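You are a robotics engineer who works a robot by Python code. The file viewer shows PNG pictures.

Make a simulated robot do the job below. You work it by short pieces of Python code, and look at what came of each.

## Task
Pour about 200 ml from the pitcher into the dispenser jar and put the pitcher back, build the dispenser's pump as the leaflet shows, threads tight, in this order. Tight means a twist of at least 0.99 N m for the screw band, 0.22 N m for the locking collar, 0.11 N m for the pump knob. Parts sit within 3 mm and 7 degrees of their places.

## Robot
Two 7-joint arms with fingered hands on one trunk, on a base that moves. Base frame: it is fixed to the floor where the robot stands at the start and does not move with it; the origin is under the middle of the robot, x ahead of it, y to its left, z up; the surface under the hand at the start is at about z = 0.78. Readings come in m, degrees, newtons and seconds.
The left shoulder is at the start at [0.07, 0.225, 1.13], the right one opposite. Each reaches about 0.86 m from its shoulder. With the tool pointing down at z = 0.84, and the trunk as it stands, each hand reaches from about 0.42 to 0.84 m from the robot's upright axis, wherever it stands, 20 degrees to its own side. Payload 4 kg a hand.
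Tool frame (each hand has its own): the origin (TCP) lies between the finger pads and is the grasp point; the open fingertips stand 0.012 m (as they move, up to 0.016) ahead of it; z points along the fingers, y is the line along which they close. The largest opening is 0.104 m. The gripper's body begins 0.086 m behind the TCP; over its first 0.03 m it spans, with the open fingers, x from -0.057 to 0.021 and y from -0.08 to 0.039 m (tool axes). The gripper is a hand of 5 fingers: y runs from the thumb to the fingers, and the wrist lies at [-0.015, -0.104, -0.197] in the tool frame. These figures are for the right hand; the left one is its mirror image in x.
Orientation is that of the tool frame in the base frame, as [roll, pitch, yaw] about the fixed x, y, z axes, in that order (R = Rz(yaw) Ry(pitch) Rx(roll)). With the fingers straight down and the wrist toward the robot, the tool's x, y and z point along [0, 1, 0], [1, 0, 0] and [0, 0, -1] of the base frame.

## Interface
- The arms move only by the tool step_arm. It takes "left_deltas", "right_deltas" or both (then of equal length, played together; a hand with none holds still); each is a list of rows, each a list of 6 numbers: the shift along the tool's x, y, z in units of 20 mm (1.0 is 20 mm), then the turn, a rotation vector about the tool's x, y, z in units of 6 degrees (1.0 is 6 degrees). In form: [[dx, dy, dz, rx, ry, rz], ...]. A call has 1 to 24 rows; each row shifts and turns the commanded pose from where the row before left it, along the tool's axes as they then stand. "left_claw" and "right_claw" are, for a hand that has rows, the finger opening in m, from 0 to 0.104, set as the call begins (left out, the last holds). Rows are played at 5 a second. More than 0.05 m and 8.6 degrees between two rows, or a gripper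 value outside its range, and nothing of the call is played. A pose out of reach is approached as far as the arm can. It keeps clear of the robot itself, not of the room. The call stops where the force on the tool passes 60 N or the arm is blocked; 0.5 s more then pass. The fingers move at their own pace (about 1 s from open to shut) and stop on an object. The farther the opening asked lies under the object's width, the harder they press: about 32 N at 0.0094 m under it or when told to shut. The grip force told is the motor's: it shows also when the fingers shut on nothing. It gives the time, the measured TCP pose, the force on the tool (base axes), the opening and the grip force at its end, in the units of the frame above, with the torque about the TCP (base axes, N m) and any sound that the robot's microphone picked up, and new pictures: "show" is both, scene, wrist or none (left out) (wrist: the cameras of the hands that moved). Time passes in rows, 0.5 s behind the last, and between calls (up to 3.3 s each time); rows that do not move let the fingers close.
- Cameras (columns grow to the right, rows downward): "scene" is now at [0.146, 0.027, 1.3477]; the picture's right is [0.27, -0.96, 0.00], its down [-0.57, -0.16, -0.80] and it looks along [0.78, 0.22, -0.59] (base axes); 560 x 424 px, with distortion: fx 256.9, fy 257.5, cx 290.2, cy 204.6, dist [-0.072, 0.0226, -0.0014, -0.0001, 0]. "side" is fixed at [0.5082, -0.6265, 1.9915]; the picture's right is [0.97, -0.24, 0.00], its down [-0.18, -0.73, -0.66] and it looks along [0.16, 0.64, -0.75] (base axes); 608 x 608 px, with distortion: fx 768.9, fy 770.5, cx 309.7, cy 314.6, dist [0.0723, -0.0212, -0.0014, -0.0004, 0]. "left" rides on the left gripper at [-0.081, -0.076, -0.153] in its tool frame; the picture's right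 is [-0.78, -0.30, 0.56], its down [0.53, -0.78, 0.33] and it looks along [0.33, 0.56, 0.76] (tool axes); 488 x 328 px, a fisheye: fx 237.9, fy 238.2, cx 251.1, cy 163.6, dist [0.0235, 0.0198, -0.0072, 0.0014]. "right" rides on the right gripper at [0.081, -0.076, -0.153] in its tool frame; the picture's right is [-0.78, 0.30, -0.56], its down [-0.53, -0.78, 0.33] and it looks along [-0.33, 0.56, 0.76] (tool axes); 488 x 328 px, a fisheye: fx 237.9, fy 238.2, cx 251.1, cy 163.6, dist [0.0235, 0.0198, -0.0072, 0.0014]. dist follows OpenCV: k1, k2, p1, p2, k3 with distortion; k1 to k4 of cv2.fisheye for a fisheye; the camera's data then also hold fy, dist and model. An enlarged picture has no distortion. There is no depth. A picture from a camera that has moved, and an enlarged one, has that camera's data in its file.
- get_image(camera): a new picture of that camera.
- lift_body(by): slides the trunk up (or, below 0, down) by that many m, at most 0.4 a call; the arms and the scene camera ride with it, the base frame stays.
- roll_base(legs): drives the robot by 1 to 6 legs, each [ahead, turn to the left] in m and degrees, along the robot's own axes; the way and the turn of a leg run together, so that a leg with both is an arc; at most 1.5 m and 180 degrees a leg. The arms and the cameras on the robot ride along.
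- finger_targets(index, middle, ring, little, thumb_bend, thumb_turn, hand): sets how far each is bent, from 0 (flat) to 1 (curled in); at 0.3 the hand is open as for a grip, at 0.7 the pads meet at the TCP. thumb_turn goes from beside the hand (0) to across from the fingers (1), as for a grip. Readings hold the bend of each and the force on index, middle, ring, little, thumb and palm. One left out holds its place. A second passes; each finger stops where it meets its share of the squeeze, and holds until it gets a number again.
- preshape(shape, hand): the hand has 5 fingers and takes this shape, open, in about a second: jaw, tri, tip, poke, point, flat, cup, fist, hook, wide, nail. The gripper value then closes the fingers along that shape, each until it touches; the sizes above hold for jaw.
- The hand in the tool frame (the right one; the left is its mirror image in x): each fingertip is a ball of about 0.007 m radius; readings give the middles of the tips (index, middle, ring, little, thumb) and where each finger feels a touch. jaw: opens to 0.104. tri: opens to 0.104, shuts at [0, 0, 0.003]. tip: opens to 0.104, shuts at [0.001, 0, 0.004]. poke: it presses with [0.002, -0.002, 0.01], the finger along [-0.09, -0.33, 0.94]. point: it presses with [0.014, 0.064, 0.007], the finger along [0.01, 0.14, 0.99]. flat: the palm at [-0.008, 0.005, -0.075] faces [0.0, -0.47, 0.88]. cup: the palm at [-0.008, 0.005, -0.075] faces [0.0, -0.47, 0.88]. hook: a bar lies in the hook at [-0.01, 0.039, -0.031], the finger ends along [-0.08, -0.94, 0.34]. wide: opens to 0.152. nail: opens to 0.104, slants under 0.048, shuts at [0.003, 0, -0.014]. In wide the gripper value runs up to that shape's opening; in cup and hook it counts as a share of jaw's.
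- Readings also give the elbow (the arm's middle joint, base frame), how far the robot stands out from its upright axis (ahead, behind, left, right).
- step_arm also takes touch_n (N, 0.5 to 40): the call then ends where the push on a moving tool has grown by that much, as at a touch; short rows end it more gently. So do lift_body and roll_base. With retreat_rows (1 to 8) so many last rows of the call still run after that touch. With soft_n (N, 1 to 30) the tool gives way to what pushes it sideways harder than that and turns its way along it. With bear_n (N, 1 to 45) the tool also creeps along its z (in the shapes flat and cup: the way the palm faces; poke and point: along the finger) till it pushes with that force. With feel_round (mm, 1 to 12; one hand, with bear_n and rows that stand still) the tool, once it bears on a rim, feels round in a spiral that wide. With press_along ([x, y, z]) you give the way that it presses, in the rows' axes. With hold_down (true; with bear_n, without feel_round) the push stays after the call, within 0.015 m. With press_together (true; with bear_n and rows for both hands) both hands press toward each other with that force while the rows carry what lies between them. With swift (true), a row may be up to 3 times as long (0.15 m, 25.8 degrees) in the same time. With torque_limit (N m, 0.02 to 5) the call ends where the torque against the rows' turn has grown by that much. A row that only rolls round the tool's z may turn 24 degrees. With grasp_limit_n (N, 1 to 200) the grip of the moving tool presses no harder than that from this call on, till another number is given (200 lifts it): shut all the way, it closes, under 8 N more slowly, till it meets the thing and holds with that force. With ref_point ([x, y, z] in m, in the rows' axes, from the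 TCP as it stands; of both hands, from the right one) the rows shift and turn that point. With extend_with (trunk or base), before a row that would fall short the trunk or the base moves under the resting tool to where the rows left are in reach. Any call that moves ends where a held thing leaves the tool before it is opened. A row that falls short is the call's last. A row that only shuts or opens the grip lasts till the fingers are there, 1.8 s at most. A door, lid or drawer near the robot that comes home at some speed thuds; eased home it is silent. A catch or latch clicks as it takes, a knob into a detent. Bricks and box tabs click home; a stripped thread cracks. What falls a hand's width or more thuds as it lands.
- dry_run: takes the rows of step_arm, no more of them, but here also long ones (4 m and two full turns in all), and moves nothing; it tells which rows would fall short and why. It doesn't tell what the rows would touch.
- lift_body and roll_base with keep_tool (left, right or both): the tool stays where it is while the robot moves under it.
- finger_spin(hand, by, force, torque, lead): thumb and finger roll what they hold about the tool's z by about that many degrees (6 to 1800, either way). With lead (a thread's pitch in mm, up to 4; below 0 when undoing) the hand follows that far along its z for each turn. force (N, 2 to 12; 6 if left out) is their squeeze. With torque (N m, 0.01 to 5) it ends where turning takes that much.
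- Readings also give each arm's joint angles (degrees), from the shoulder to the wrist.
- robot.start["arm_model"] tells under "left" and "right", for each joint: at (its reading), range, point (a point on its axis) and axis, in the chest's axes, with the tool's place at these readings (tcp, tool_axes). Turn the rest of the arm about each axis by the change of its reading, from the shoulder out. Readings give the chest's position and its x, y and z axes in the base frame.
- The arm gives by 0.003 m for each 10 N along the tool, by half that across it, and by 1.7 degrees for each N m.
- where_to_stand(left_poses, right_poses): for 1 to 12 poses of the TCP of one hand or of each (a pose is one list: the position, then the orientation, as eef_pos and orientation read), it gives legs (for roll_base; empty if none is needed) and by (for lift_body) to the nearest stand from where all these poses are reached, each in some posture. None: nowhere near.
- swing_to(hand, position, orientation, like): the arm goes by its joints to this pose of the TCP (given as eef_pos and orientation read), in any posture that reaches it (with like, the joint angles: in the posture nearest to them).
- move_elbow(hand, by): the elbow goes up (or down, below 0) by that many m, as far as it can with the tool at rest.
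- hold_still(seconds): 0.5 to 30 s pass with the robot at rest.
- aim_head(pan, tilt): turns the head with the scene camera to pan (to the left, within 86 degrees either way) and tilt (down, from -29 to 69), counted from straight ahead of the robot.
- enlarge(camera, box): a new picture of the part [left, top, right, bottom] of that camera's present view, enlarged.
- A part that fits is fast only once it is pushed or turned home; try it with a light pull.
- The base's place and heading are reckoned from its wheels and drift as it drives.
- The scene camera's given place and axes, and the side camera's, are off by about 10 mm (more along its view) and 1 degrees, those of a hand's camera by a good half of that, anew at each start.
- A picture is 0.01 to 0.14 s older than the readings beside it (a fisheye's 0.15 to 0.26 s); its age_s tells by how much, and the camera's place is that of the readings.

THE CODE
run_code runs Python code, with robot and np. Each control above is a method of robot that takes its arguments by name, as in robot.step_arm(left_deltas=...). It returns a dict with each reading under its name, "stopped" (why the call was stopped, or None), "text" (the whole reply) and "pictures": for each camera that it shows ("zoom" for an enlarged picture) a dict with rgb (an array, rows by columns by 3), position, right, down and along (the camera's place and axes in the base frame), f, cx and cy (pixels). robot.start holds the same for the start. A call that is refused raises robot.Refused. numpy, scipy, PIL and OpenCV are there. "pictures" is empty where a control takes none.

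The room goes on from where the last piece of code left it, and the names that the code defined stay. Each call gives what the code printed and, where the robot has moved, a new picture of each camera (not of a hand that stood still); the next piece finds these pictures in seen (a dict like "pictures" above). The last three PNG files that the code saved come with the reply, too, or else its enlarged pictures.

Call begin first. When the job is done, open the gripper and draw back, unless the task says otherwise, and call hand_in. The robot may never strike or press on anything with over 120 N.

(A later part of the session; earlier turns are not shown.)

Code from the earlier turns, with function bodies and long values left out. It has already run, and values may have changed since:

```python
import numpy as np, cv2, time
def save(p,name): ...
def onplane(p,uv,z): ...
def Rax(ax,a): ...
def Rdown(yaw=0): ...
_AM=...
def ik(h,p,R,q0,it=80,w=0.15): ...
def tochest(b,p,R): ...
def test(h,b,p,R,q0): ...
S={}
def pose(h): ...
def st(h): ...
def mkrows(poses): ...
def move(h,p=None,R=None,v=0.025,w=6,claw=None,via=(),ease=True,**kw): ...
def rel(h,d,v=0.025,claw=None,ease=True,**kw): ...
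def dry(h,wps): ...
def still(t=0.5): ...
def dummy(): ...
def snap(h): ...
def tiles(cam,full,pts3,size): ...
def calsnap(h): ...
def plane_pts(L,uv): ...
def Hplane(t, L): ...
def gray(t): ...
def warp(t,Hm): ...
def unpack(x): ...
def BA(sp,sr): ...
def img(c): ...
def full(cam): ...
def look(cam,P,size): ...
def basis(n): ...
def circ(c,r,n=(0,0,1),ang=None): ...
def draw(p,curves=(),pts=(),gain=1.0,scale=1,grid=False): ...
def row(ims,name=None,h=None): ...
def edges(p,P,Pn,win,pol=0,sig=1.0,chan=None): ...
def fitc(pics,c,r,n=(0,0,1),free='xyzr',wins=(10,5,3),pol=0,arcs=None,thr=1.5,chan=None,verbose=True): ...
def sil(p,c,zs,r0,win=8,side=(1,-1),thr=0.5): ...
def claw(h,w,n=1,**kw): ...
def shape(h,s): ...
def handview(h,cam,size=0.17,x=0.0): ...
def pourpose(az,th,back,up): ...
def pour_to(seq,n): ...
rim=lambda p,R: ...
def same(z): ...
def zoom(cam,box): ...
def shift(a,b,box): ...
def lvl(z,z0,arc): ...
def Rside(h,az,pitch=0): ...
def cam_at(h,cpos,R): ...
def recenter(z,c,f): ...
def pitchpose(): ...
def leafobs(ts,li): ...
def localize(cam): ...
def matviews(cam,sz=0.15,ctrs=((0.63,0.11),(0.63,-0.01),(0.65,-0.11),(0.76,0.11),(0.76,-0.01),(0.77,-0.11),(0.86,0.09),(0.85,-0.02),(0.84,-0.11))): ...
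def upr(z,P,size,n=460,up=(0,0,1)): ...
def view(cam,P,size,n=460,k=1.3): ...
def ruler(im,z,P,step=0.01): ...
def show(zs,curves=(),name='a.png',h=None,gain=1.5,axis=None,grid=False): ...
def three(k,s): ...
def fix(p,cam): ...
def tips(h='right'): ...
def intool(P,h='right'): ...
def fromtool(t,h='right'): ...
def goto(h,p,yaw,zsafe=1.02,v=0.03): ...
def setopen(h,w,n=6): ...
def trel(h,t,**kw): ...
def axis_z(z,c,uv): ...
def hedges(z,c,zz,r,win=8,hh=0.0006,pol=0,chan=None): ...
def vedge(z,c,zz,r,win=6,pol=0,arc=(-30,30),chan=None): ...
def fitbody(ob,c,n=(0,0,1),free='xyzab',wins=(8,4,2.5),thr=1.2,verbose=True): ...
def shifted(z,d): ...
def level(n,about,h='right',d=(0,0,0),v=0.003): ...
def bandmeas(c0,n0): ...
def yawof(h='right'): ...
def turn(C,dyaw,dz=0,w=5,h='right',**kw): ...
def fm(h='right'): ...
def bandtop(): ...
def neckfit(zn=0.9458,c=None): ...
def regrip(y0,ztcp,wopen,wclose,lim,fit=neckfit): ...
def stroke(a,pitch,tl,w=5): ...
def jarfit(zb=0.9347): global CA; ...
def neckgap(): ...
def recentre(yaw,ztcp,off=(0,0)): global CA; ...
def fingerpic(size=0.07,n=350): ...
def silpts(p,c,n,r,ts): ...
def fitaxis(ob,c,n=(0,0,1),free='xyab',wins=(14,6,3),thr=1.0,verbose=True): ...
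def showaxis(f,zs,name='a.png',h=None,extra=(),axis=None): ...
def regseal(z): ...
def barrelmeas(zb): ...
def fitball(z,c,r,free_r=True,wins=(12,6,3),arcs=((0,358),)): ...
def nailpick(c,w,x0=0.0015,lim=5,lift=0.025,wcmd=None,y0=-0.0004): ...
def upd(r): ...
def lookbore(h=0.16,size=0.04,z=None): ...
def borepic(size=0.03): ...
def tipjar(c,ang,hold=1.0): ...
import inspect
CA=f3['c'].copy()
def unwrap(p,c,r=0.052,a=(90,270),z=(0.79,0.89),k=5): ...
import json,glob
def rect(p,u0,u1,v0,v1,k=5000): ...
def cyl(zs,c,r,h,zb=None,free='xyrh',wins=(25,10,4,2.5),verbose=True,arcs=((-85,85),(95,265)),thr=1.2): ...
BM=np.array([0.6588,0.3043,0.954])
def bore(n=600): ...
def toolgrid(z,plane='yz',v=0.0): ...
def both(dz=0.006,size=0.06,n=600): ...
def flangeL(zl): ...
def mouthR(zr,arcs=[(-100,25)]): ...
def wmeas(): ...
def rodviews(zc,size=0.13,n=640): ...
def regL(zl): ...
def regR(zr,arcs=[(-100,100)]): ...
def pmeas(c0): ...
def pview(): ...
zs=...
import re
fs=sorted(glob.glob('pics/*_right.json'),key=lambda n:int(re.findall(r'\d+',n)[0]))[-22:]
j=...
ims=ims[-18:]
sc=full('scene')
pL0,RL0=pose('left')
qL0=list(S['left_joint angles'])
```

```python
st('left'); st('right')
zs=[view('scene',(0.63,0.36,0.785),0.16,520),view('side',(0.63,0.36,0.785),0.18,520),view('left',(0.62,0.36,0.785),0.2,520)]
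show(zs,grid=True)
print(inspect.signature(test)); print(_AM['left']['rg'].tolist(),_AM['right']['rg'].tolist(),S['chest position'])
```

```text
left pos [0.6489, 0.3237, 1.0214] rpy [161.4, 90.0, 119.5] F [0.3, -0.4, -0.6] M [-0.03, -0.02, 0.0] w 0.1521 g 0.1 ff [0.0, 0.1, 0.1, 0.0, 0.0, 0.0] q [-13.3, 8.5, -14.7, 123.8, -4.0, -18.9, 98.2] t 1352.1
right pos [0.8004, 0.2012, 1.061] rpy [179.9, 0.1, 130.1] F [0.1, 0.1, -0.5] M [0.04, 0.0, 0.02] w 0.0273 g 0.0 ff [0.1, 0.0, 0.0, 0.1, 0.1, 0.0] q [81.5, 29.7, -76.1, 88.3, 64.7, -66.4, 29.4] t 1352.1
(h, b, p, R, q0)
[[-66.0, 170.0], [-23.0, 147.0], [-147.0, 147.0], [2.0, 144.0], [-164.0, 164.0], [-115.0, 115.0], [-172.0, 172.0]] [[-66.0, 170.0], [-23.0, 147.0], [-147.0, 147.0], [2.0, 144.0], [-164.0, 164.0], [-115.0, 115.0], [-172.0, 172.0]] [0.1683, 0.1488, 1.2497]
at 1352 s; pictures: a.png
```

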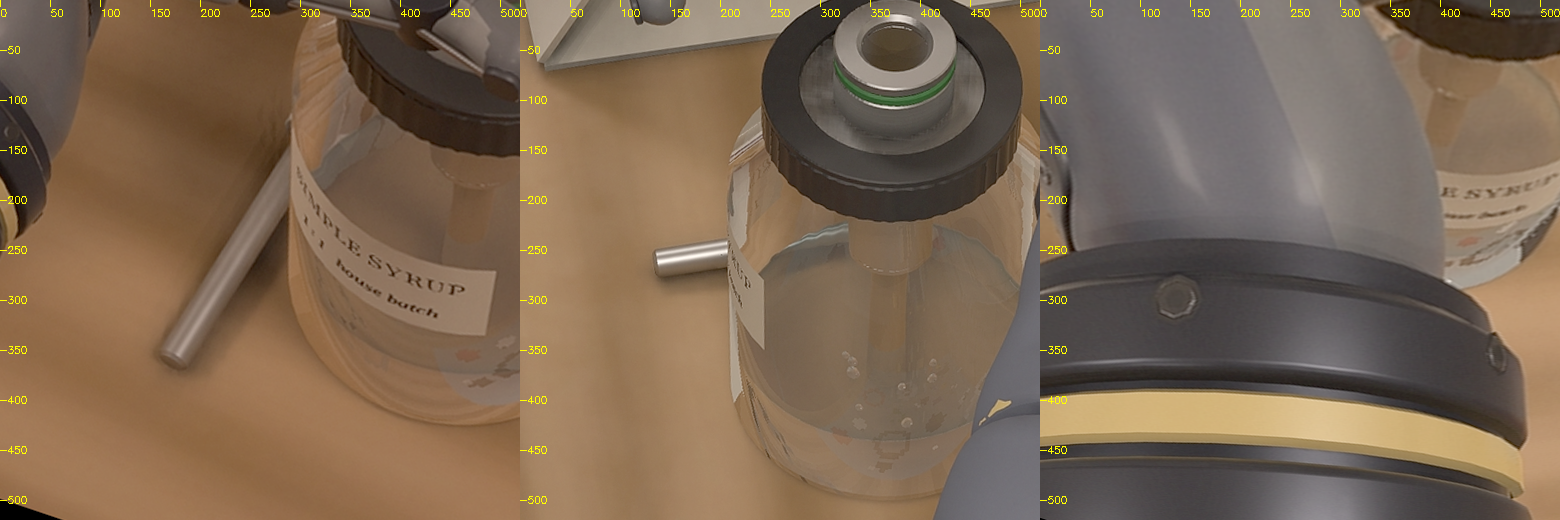

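```python
ZT=0.777
A=onplane(zs[0],(172,357),ZT+0.0052); B=onplane(zs[0],(278,172),ZT+0.008); A2=onplane(zs[1],(135,264),ZT+0.0052); B2=onplane(zs[1],(205,255),ZT+0.0065)
print(A,B,np.degrees(np.arctan2(*(B-A)[1::-1])),A2,B2,np.degrees(np.arctan2(*(B2-A2)[1::-1])))
HS=np.array([(-.010,.037,-.033,.009),(-.010,.005,-.033,.009),(-.010,.03,-.085,.012),(-.026,.035,-.036,.009),(-.026,.003,-.038,.009),(-.043,.028,-.047,.009),(-.040,.002,-.047,.009),(-.045,.022,-.088,.013),(-.043,-.02,-.11,.017),(-.035,-.06,-.135,.022),(.012,.033,-.092,.012),(.008,.042,-.045,.009),(.004,.028,-.014,.009),(.005,-.035,-.115,.018),(-.005,-.05,-.085,.018),(-.005,-.05,-.06,.014),(-.004,-.033,-.02,.010),(0,-.018,.003,.008),(-.015,-.085,-.155,.033),(-.015,-.104,-.197,.04),(.081,-.076,-.153,.028),(.04,-.09,-.17,.01)])
def clear(h,p,R,hs=HS):
    t=hs[:,:3]*([-1,1,1] if h=='left' else 1); W=p+t@R.T
    zz=np.arange(0.777,0.955,0.002); rr=np.interp(zz,[0.777,0.885,0.91,0.912,0.9347,0.935,0.954],[0.052,0.052,0.036,0.0412,0.0412,0.019,0.019])
    d=np.hypot(*(W[:,:2]-CA[:2]).T); dj=np.min(np.hypot(np.maximum(d[:,None]-rr,0),W[:,2:3]-zz),axis=1)-hs[:,3]
    dt=np.where(W[:,0]+hs[:,3]>0.485,W[:,2]-hs[:,3]-ZT,1); dt[17]=1
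    return round(dj.min()*1000),int(dj.argmin()),round(dt.min()*1000),int(dt.argmin())
b=(0.167,0.151,10,1.2497); qR=S['right_joint angles']
def tk(h,p,R,q0):
    pc,Rc=tochest(b,p,R); q,e,m,pts=ik(h,pc,Rc,q0); return np.round(q).astype(int).tolist(),round(e*1000,1),round(m)
for x in (0.592,0.57,0.55,0.535):
  for pit in (0,10,20,30,45):
    R=Rax([0,1,0],-pit)@Rdown(90); P=np.array([x,0.361,ZT+0.0083])-R@[0.001,0,0.0037]
    print(x,pit,clear('right',P,R),tk('right',P,R,qR) if pit in(0,30) else '')
for pit in (45,60,70):
    R=Rside('left',0,pit); P=np.array([0.592,0.361,ZT+0.0083])-R@[-0.001,0,0.0037]; print('L',pit,clear('left',P,R),tk('left',P,R,qL0))
```

```text
[0.5887 0.366  0.7822] [0.6601 0.3714 0.785 ] 4.301830385225119 [0.5872 0.3658 0.7822] [0.6117 0.3656 0.7835] -0.41029965081453756
0.592 0 (-21, 9, 17, 12) ([48, 8, -80, 76, 60, -48, -18], np.float64(0.0), 31)
0.592 10 (-8, 9, 16, 12) 
0.592 20 (11, 16, 15, 12) 
0.592 30 (15, 16, 13, 12) ([40, 9, -84, 90, 10, -50, 2], np.float64(0.0), 32)
0.592 45 (16, 17, 10, 12) 
0.57 0 (-11, 9, 17, 12) ([47, 8, -81, 80, 56, -48, -13], np.float64(0.0), 31)
0.57 10 (12, 8, 16, 12) 
0.57 20 (28, 6, 15, 12) 
0.57 30 (36, 17, 13, 12) ([38, 9, -85, 92, 7, -53, 3], np.float64(0.0), 32)
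0.57 45 (36, 17, 10, 12) 
0.55 0 (9, 8, 17, 12) ([46, 9, -81, 84, 52, -49, -9], np.float64(0.0), 32)
0.55 10 (28, 8, 16, 12) 
0.55 20 (44, 6, 15, 12) 
0.55 30 (53, 6, 13, 12) ([36, 9, -86, 95, 4, -55, 5], np.float64(0.0), 32)
0.55 45 (55, 17, 10, 12) 
0.535 0 (21, 8, 17, 12) ([45, 9, -82, 86, 49, -50, -6], np.float64(0.0), 32)
0.535 10 (41, 8, 16, 12) 
0.535 20 (56, 6, 15, 12) 
0.535 30 (66, 6, 13, 12) ([35, 8, -86, 96, 2, -56, 5], np.float64(0.0), 31)
0.535 45 (69, 17, 10, 12) 
L 45 (18, 17, 4, 5) ([-13, -2, -29, 103, -60, -71, 132], np.float64(0.0), 21)
L 60 (18, 17, 16, 12) ([-7, -4, -28, 103, -51, -84, 115], np.float64(0.0), 19)
L 70 (0, 20, 17, 12) ([-2, -7, -26, 101, -48, -93, 106], np.float64(0.0), 16)
at 1352 s; pictures: none, as the robot has not moved
```

```python
claw('left',0.04,5)
wp=[([0.63,0.40,1.11],RL0),([0.62,0.60,1.16],RL0)]
print(dry('left',wp))
for a in (50,70,90):
    for zz in (1.005,1.06): print(a,zz,tk('right',np.r_[BM[:2],zz],Rside('right',a,0),[40,30,-80,90,10,-20,2]))
print(Rside('right',70,0))
```

```text
every row is in reach
left fingertips at the last pose, as now bent (base frame): [[0.641, 0.615, 1.168], [0.64, 0.616, 1.151], [0.639, 0.619, 1.134], [0.631, 0.628, 1.12], [0.604, 0.575, 1.162]]
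50 1.005 ([-23, -23, -17, 107, 9, 0, 40], np.float64(107.0), 0)
50 1.06 ([-2, -8, -43, 113, -67, -44, 140], np.float64(0.0), 15)
70 1.005 ([-8, -9, -26, 110, -6, -16, 84], np.float64(0.0), 14)
70 1.06 ([-2, -4, -31, 117, -18, -28, 101], np.float64(0.0), 19)
90 1.005 ([6, 11, -31, 106, 43, -17, 61], np.float64(0.0), 34)
90 1.06 ([9, 11, -30, 114, 31, -26, 75], np.float64(0.0), 30)
[[ 0.      0.9397  0.342 ]
 [ 0.     -0.342   0.9397]
 [ 1.     -0.     -0.    ]]
at 1355 s; pictures: scene, left, side
```

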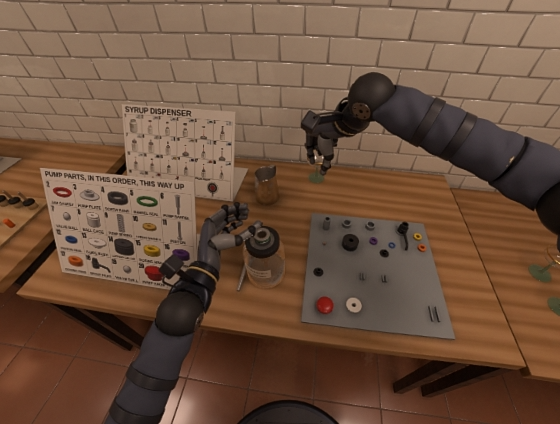

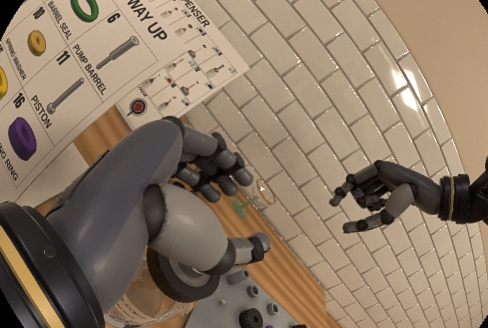

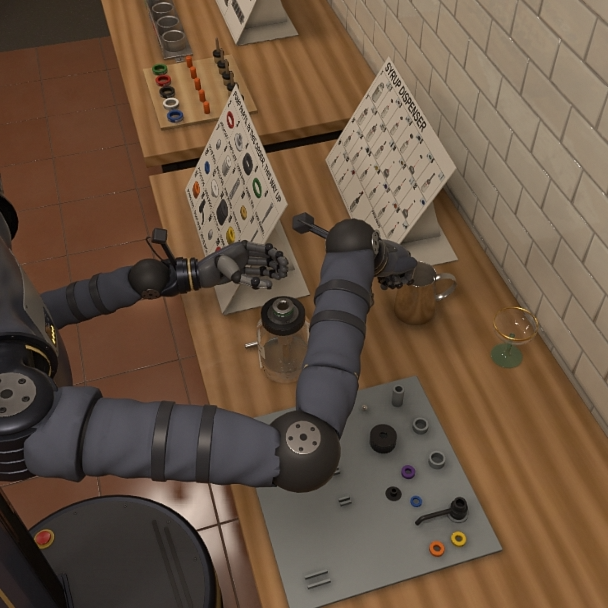

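```python
move('left',wp[1][0],RL0,via=[wp[0]],v=0.02)
R30=Rax([0,1,0],-30)@Rdown(90)
wr=[([0.58,0.30,1.04],Rdown(90)),([0.55,0.366,0.98],R30),([0.56,0.366,0.86],R30),([0.585,0.366,0.815],R30)]
print(dry('right',wr))
move('right',wr[2][0],R30,via=wr[:2],v=0.02); move('right',wr[3][0],R30,v=0.006,touch_n=3); still(); st('right')
P=np.array([0.62,0.366,0.783]); zs=[view('right',P,0.14,600),view('left',P,0.2,450),view('side',P,0.2,450)]
show(zs,grid=True)
```

```text
every row is in reach
right fingertips at the last pose, as now bent (base frame): [[0.586, 0.387, 0.811], [0.568, 0.361, 0.86], [0.578, 0.358, 0.875], [0.584, 0.357, 0.886], [0.585, 0.342, 0.812]]
right pos [0.5842, 0.366, 0.8156] rpy [180.0, 30.3, 179.8] F [0.0, 0.0, 0.6] M [-0.01, 0.0, -0.01] w 0.0273 g 0.2 ff [0.1, 0.0, 0.0, 0.1, 0.1, 0.0] q [60.0, 6.8, -104.6, 93.9, 13.4, -51.2, 26.2] t 1370.2
at 1370 s; pictures: scene, right, left, side, a.png
```

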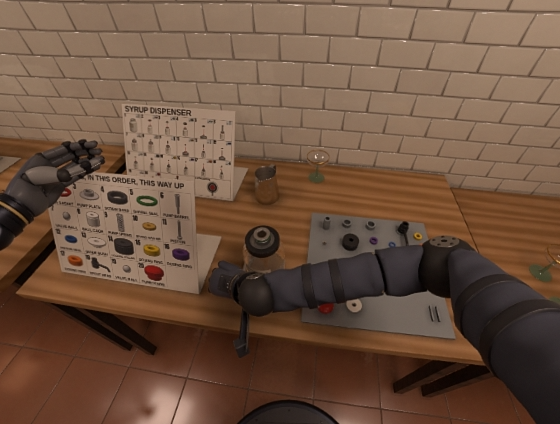

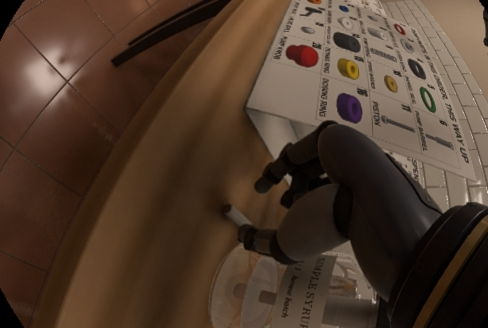

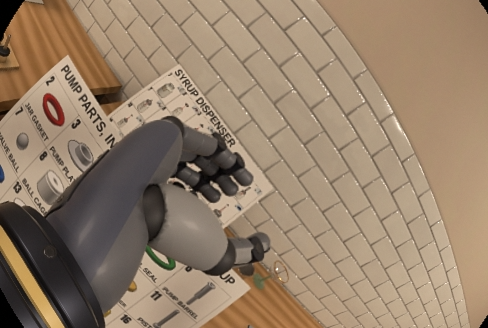

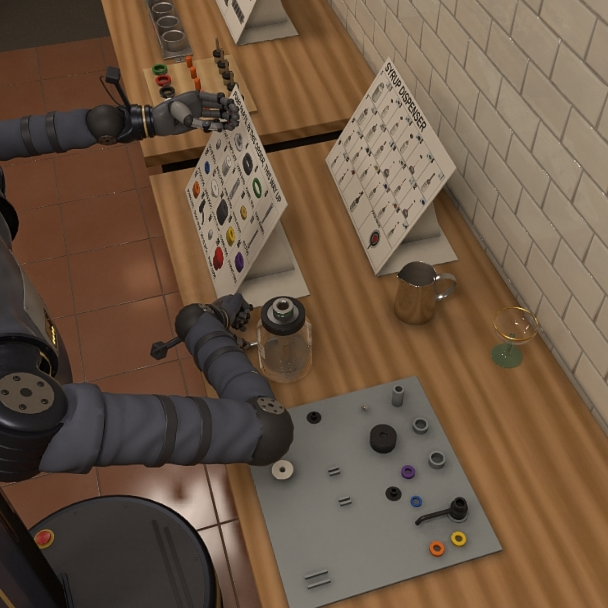

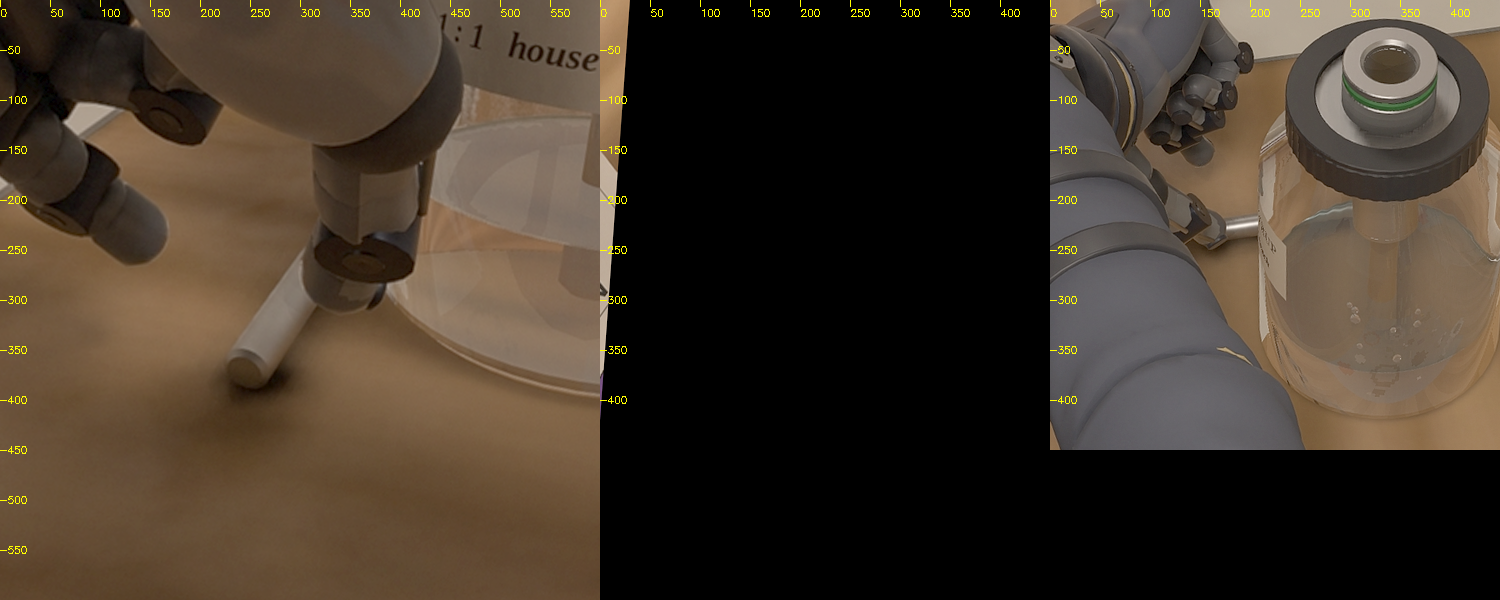

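```python
E=onplane(zs[0],(245,372),ZT+0.005); E2=onplane(zs[0],(310,285),ZT+0.007); print(E,E2,np.degrees(np.arctan2(*(E2-E)[1::-1])))
G_=np.array([0.599,0.3665,0])
p=G_-R30@[0.001,-0.0004,0.0037]; move('right',np.r_[p[:2],0.795],R30,v=0.004,touch_n=2)
rel('right',[0,0,-0.01],v=0.001,ease=False,touch_n=1.5); rel('right',[0,0,0.0012]); still(); st('right')
z0=view('right',G_+[0,0,0.783],0.07,450)
claw('right',0.0,9,grasp_limit_n=4); st('right'); print(S['right_touch'])
z1=view('right',G_+[0,0,0.783],0.07,450)
show([z0,z1,view('side',G_+[0,0,0.79],0.12,450)],grid=True)
```

```text
[0.5898 0.3658 0.782 ] [0.6256 0.3656 0.784 ] -0.34760442460277
STOPPED: stopped in row 5 (right hand): the force on the tool changed by as much as was asked; the commanded pose now lies on the row's line, as far along as the tool got
right pos [0.5974, 0.3676, 0.794] rpy [-179.9, 30.0, -179.9] F [0.0, -0.3, -0.7] M [0.01, -0.02, 0.0] w 0.0278 g 0.0 ff [0.0, 0.0, 0.0, 0.1, 0.0, 0.0] q [58.6, 6.4, -104.9, 88.7, 13.2, -46.6, 25.0] t 1375.0
right pos [0.5981, 0.3671, 0.7926] rpy [180.0, 30.0, -180.0] F [-0.2, 0.3, 0.3] M [-0.01, -0.01, 0.0] w 0.0025 g 3.7 ff [4.4, 0.0, 0.0, 0.1, 3.9, 0.1] q [58.6, 6.5, -104.8, 88.9, 13.2, -46.6, 25.0] t 1377.8
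[[0.0018, 0.0026, 0.007], None, None, None, [0.0009, -0.0062, 0.0047]]
at 1378 s; pictures: scene, right, side, a.png
```

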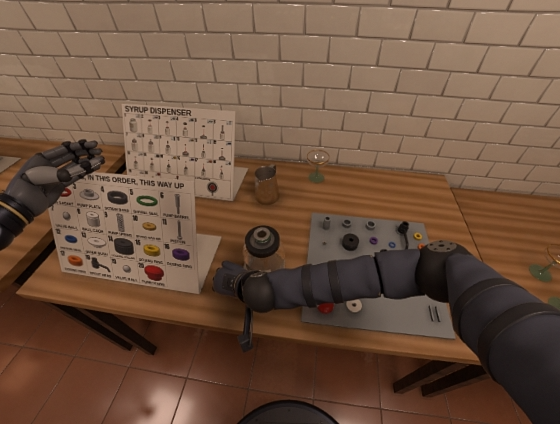

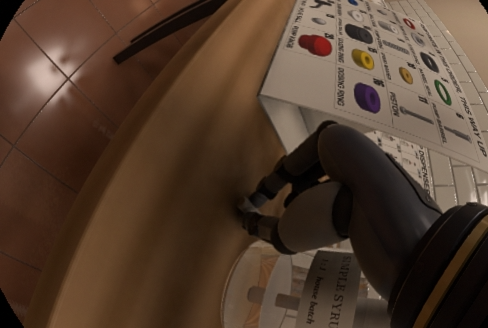

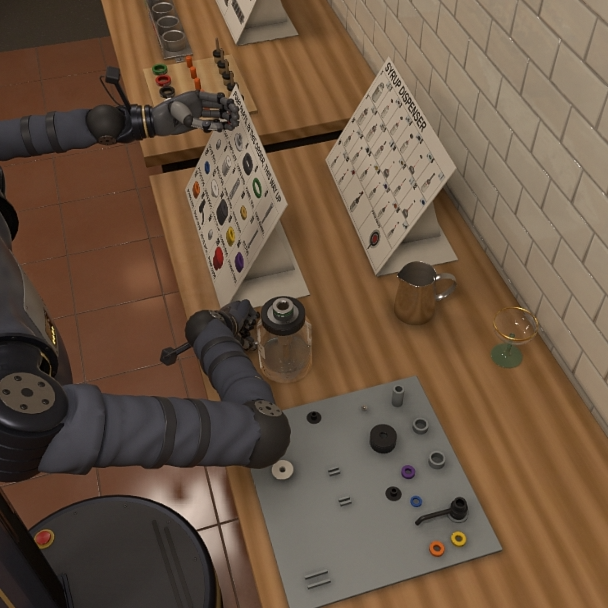

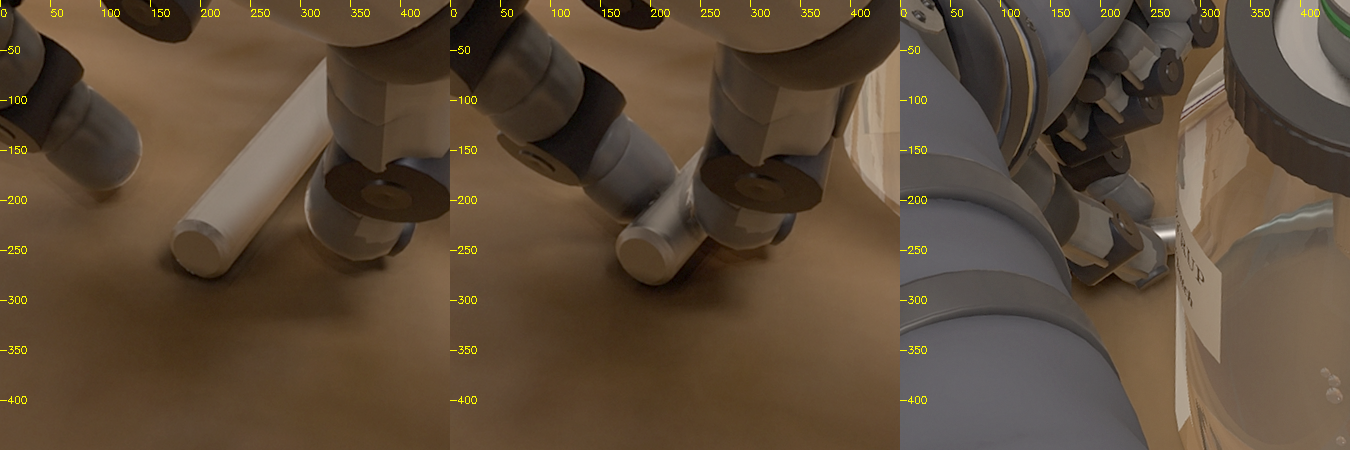

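```python
rel('right',[-0.002,0.001,0.001]); rel('right',[-0.066,0.006,0],v=0.003,touch_n=3); rel('right',[0,0,-0.001]); still(); st('right'); print(S['right_touch'])
claw('right',0.009,4); still(); P=fromtool([0,0,0.004]); z1=view('right',P,0.08,450)
claw('right',0.026,5); still(1.5); z2=view('right',P,0.08,450)
show([z1,z2,view('side',P+[0.04,0,0],0.16,450)],grid=True)
```

```text
STOPPED: stopped in row 20 (right hand): the force on the tool changed by as much as was asked; the commanded pose now lies on the row's line, as far along as the tool got
right pos [0.5454, 0.3747, 0.7977] rpy [179.8, 30.0, -179.9] F [-1.3, -0.4, 7.8] M [-0.03, 0.04, -0.03] w 0.0019 g 4.1 ff [4.3, 0.0, 0.0, 0.0, 4.2, 0.0] q [54.6, 4.7, -104.7, 94.0, 8.3, -54.2, 27.1] t 1383.9
[[0.0025, -0.0002, 0.0063], None, None, None, [0.002, -0.0048, 0.0068]]
at 1390 s; pictures: scene, right, side, a.png
```

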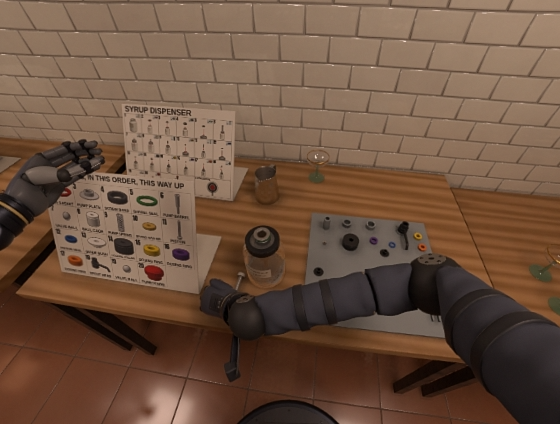

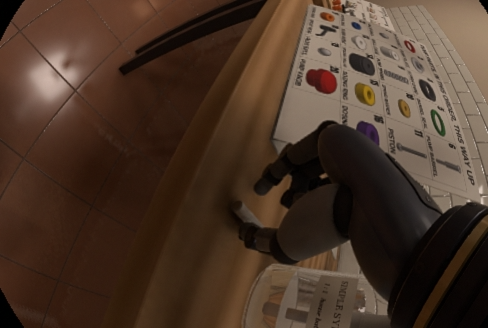

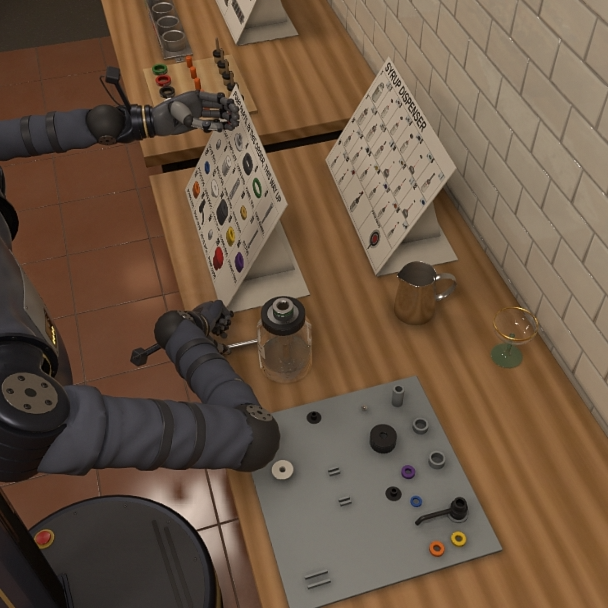

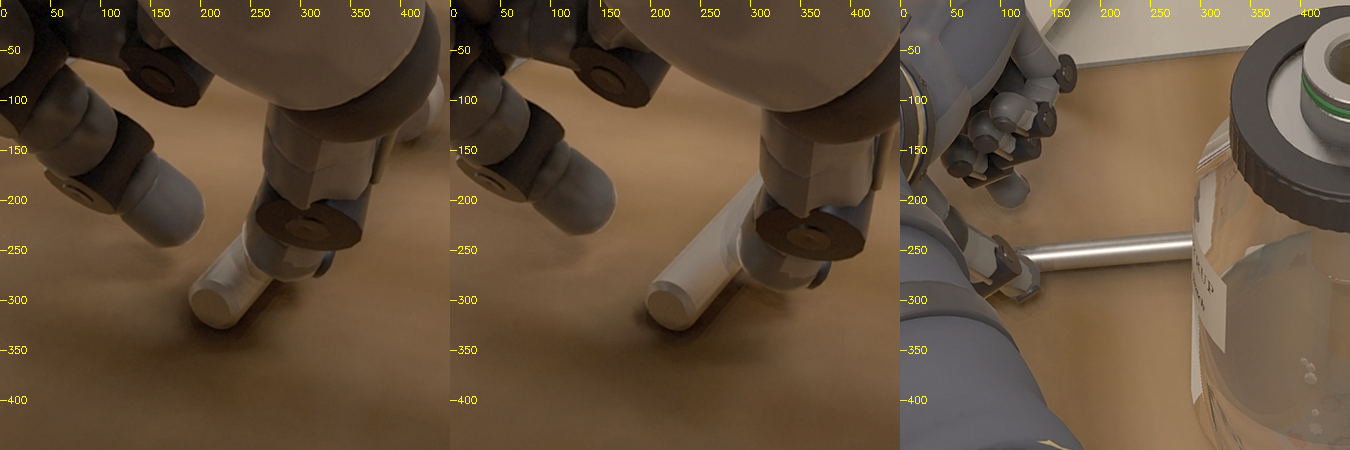

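```python
st('right'); print(S['right_mean force'],S['right_elbow'],S['chest position'],S['right_touch'])
rel('right',[0,0,0.02],v=0.004); still(); st('right')
P=np.array([0.58,0.37,0.783]); zs=[view('right',P,0.14,500),view('scene',P,0.16,500),view('side',P,0.16,500)]
show(zs,grid=True)
```

```text
right pos [0.5474, 0.3753, 0.7972] rpy [-179.8, 29.8, -179.9] F [0.0, -0.7, 0.2] M [-0.01, 0.0, -0.01] w 0.0271 g 0.0 ff [0.0, 0.0, 0.0, 0.0, 0.0, 0.0] q [54.7, 4.5, -104.5, 94.1, 8.6, -54.6, 27.0] t 1389.9
[0.1, -0.12, -0.03] [0.5395, -0.0184, 1.0551] [0.1689, 0.1496, 1.2484] [[0.0025, -0.0002, 0.0063], None, None, None, [0.002, -0.0048, 0.0068]]
right pos [0.5476, 0.3731, 0.8127] rpy [-179.8, 29.8, -179.9] F [0.2, -0.1, 0.1] M [0.04, 0.01, 0.0] w 0.0271 g 0.0 ff [0.1, 0.0, 0.1, 0.1, 0.1, 0.1] q [56.0, 5.2, -103.6, 96.6, 10.3, -56.3, 26.1] t 1392.5
at 1392 s; pictures: scene, right, side, a.png
```

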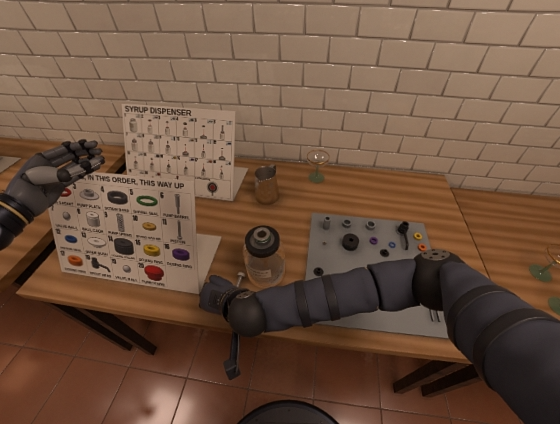

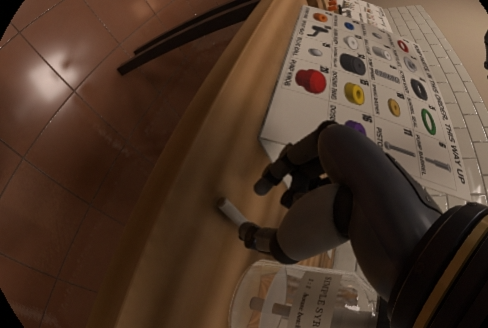

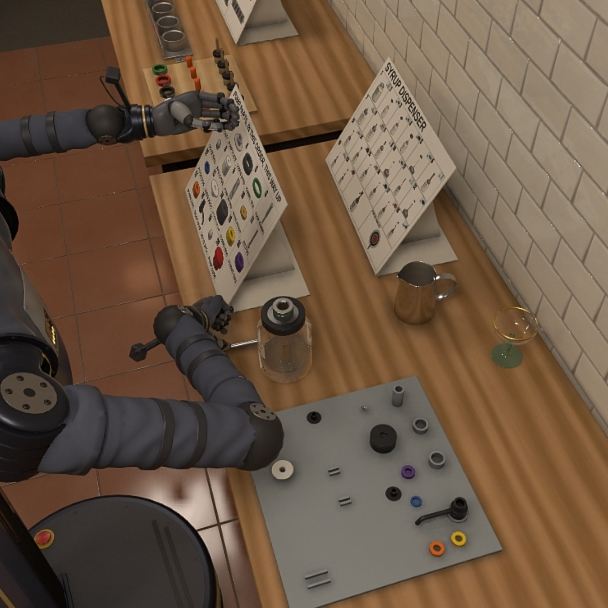

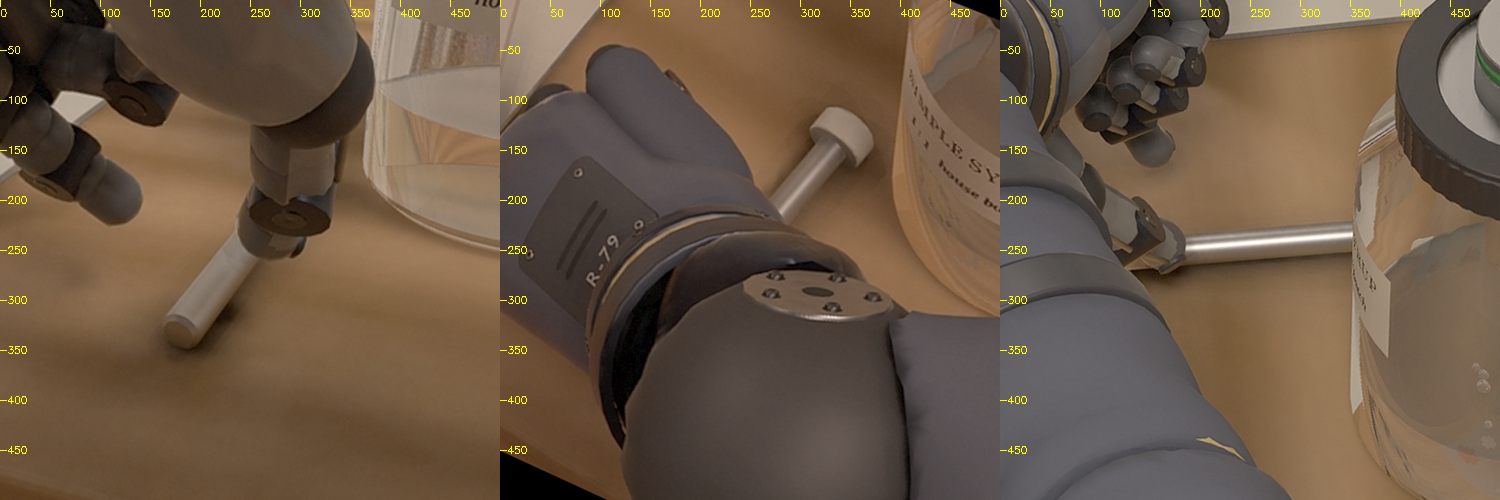

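```python
E=onplane(zs[0],(179,331),ZT+0.005); H=onplane(zs[1],(342,137),ZT+0.01); H2=onplane(zs[2],(345,238),ZT+0.009); print(E,H,H2,np.degrees(np.arctan2(*(H-E)[1::-1])))
for y in (0.372,0.385):
    print(y,[(x,clear('right',np.array([x,y,0.7885]),Rdown(90))[:2]) for x in (0.545,0.55,0.555,0.56,0.57)])
rel('right',[-0.01,0,0.03],v=0.008); shape('right','tri'); claw('right',0.024,6,grasp_limit_n=3)
move('right',[0.548,0.373,0.83],Rdown(90),v=0.006,w=3,touch_n=3); still(); st('right'); print(tips().tolist())
P=np.array([0.58,0.37,0.783]); zs=[view('right',P,0.14,500),view('scene',P+[0.02,-0.03,0.1],0.25,500),view('side',P+[0.02,-0.03,0.1],0.25,500)]
show(zs,grid=True)
```

```text
[0.5397 0.372  0.782 ] [0.6295 0.3695 0.787 ] [0.6106 0.3699 0.786 ] -1.6171337748514456
0.372 [(0.545, (15, 9)), (0.55, (10, 9)), (0.555, (5, 9)), (0.56, (0, 9)), (0.57, (-10, 9))]
0.385 [(0.545, (18, 9)), (0.55, (13, 9)), (0.555, (8, 9)), (0.56, (3, 9)), (0.57, (-6, 9))]
right pos [0.5484, 0.3726, 0.8303] rpy [179.6, 0.2, -179.8] F [1.1, 0.4, -0.2] M [0.0, 0.03, -0.03] w 0.023 g 0.1 ff [0.1, 0.0, 0.0, 0.0, 0.0, 0.0] q [63.7, 8.0, -98.4, 88.1, 59.0, -40.9, 7.3] t 1401.2
[[0.0098, 0.0186, 0.0033], [-0.0089, 0.0193, 0.004], [-0.0249, -0.0077, -0.0563], [-0.0362, -0.0076, -0.0618], [0.0002, -0.02, 0.0033]]
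at 1401 s; pictures: scene, right, side, a.png
```

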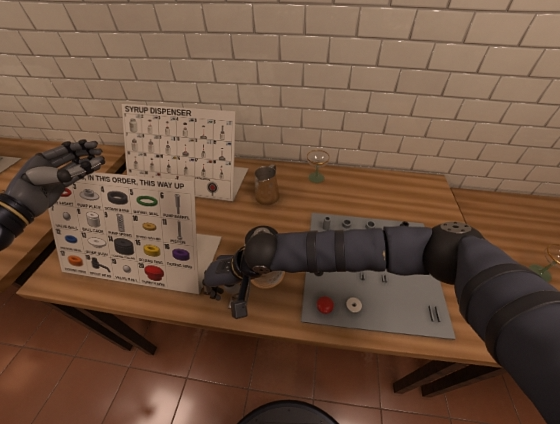

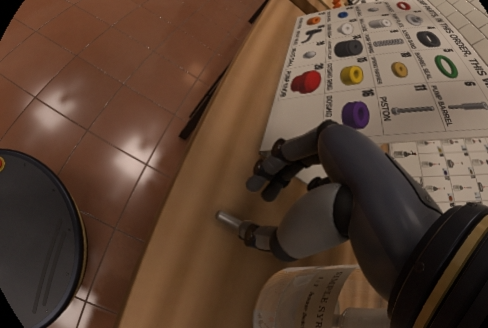

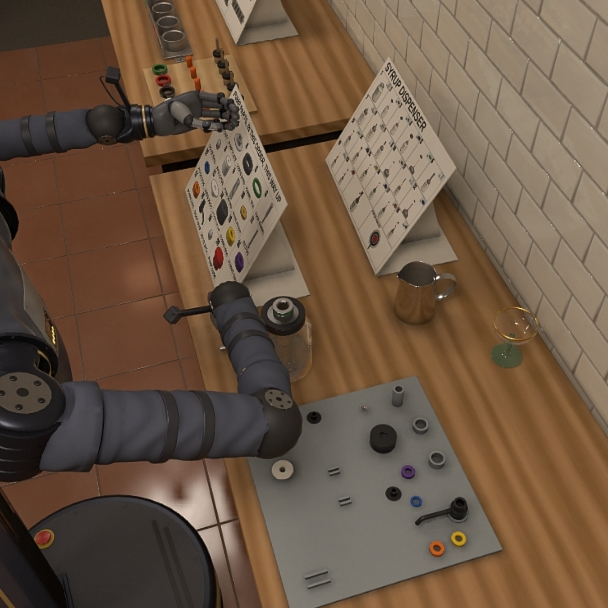

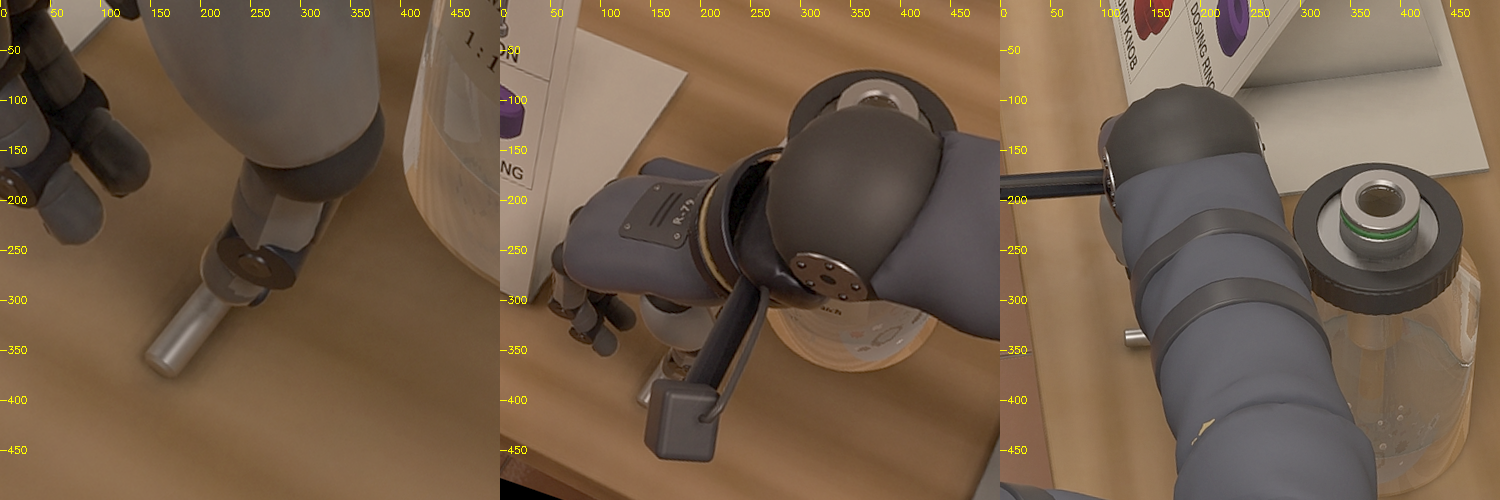

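```python
E=onplane(zs[0],(161,363),ZT+0.005); print(E)
R4=Rax([0,1,0],-4)@Rdown(90); print(clear('right',np.array([0.555,0.372,0.7885]),R4))
move('right',[0.555,0.3722,0.82],R4,v=0.004,touch_n=2); rel('right',[0,0,-0.024],v=0.003,ease=False,touch_n=1.5); rel('right',[0,0,-0.010],v=0.001,ease=False,touch_n=1.5); still(); st('right'); print(S['right_touch'],S['right_mean force'])
rel('right',[0,0,0.0007]); claw('right',0.0,9,grasp_limit_n=2.5); st('right'); print(S['right_touch'],tips().tolist())
P=fromtool([0,0,0.004]); z1=view('right',P,0.08,450)
rel('right',[-0.024,0.002,0.0005],v=0.002,touch_n=2.5); still(); st('right'); print(S['right_touch'],S['right_mean force'])
P=fromtool([0,0,0.004]); show([z1,view('right',P,0.08,450),view('scene',P+[0.03,0,0],0.16,450)],grid=True)
```

```text
[0.5381 0.3698 0.782 ]
(15, 9, 16, 12)
STOPPED: stopped in row 6 (right hand): the force on the tool changed by as much as was asked; the commanded pose now lies on the row's line, as far along as the tool got
right pos [0.554, 0.3739, 0.7919] rpy [180.0, 3.7, -179.8] F [0.5, 0.2, -0.3] M [0.01, 0.0, 0.01] w 0.0261 g 0.0 ff [0.1, 0.0, 0.0, 0.0, 0.0, 0.1] q [60.2, 6.6, -100.1, 83.8, 52.8, -38.3, 7.3] t 1407.0
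[[0.0025, -0.0002, 0.0063], None, None, None, [0.002, -0.0048, 0.0068]] [0.19, 0.3, -0.07]
right pos [0.553, 0.3733, 0.7939] rpy [180.0, 3.7, -179.8] F [0.0, 0.8, 0.7] M [-0.02, 0.0, -0.06] w 0.0063 g 2.5 ff [1.7, 0.4, 0.0, 0.0, 2.3, 0.0] q [60.2, 6.7, -100.1, 84.0, 52.6, -38.4, 7.5] t 1410.3
[[0.0072, 0.0022, 0.0057], [-0.0079, 0.0015, 0.0062], None, None, [-0.0004, -0.0071, 0.0055]] [[0.0082, 0.0077, 0.0045], [-0.009, 0.007, 0.0029], [-0.0247, -0.0058, -0.0597], [-0.0376, -0.0074, -0.0644], [-0.0001, -0.0127, 0.0029]]
right pos [0.5303, 0.375, 0.7948] rpy [180.0, 3.7, -179.8] F [-0.9, -0.5, 1.5] M [-0.04, 0.01, 0.01] w 0.0056 g 2.9 ff [1.0, 0.3, 0.0, 0.0, 1.9, 0.0] q [58.5, 6.5, -99.7, 87.4, 47.5, -41.0, 12.0] t 1414.2
[[0.0086, 0.0014, 0.0054], [-0.0085, 0.0021, 0.0067], None, None, [0.0008, -0.0067, 0.0059]] [0.04, -0.09, 1.38]
at 1414 s; pictures: scene, right, side, a.png
```

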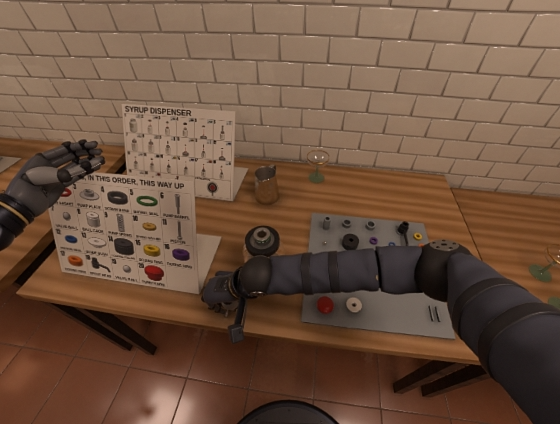

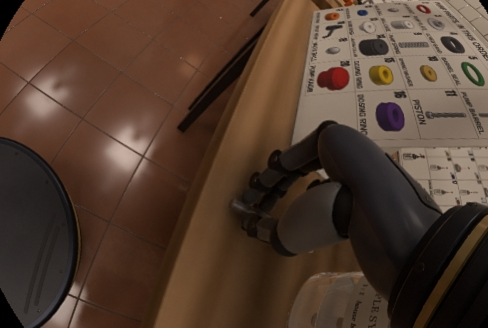

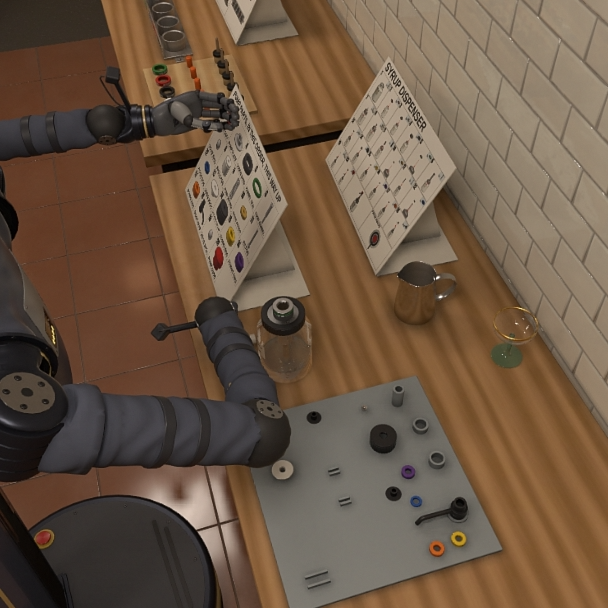

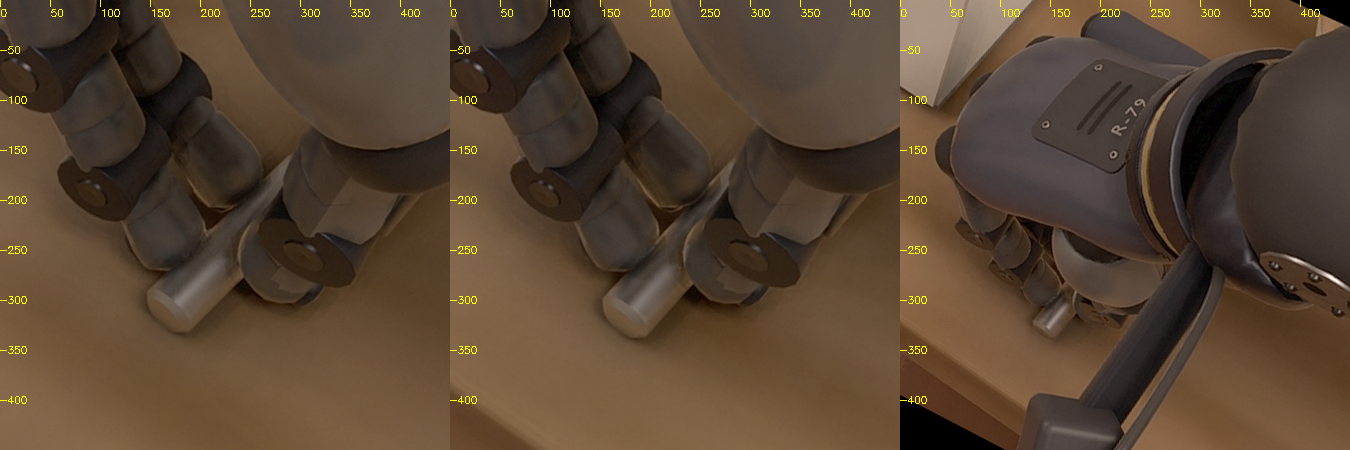

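```python
ZT=0.780
rel('right',[0,0,-0.002]); rel('right',[-0.008,0.002,0],v=0.002,touch_n=3); claw('right',0.014,4); claw('right',0.024,4); still(); st('right')
P=fromtool([0,0,0.007]); z=view('right',P,0.08,450)
rel('right',[0,0,0.001]); rel('right',[0.033,0,0],v=0.003,touch_n=2); still(); st('right')
P=fromtool([0.01,0,0.007]); z2=view('right',P,0.12,600)
show([z,z2,view('side',P+[0.05,-0.04,0.12],0.2,450)],grid=True)
```

```text
right pos [0.522, 0.3769, 0.7921] rpy [180.0, 3.7, -179.8] F [0.0, -0.5, 0.0] M [-0.02, -0.02, 0.0] w 0.0256 g 0.0 ff [0.0, 0.1, 0.0, 0.0, 0.0, 0.0] q [57.6, 6.1, -99.7, 87.8, 45.8, -41.5, 13.1] t 1419.8
right pos [0.5555, 0.3773, 0.7931] rpy [180.0, 3.7, -179.8] F [0.1, 0.0, -0.4] M [0.02, 0.0, 0.0] w 0.0256 g 0.0 ff [0.0, 0.1, 0.0, 0.1, 0.0, 0.0] q [59.8, 6.1, -99.4, 83.1, 53.0, -38.8, 6.5] t 1423.8
at 1424 s; pictures: scene, right, side, a.png
```

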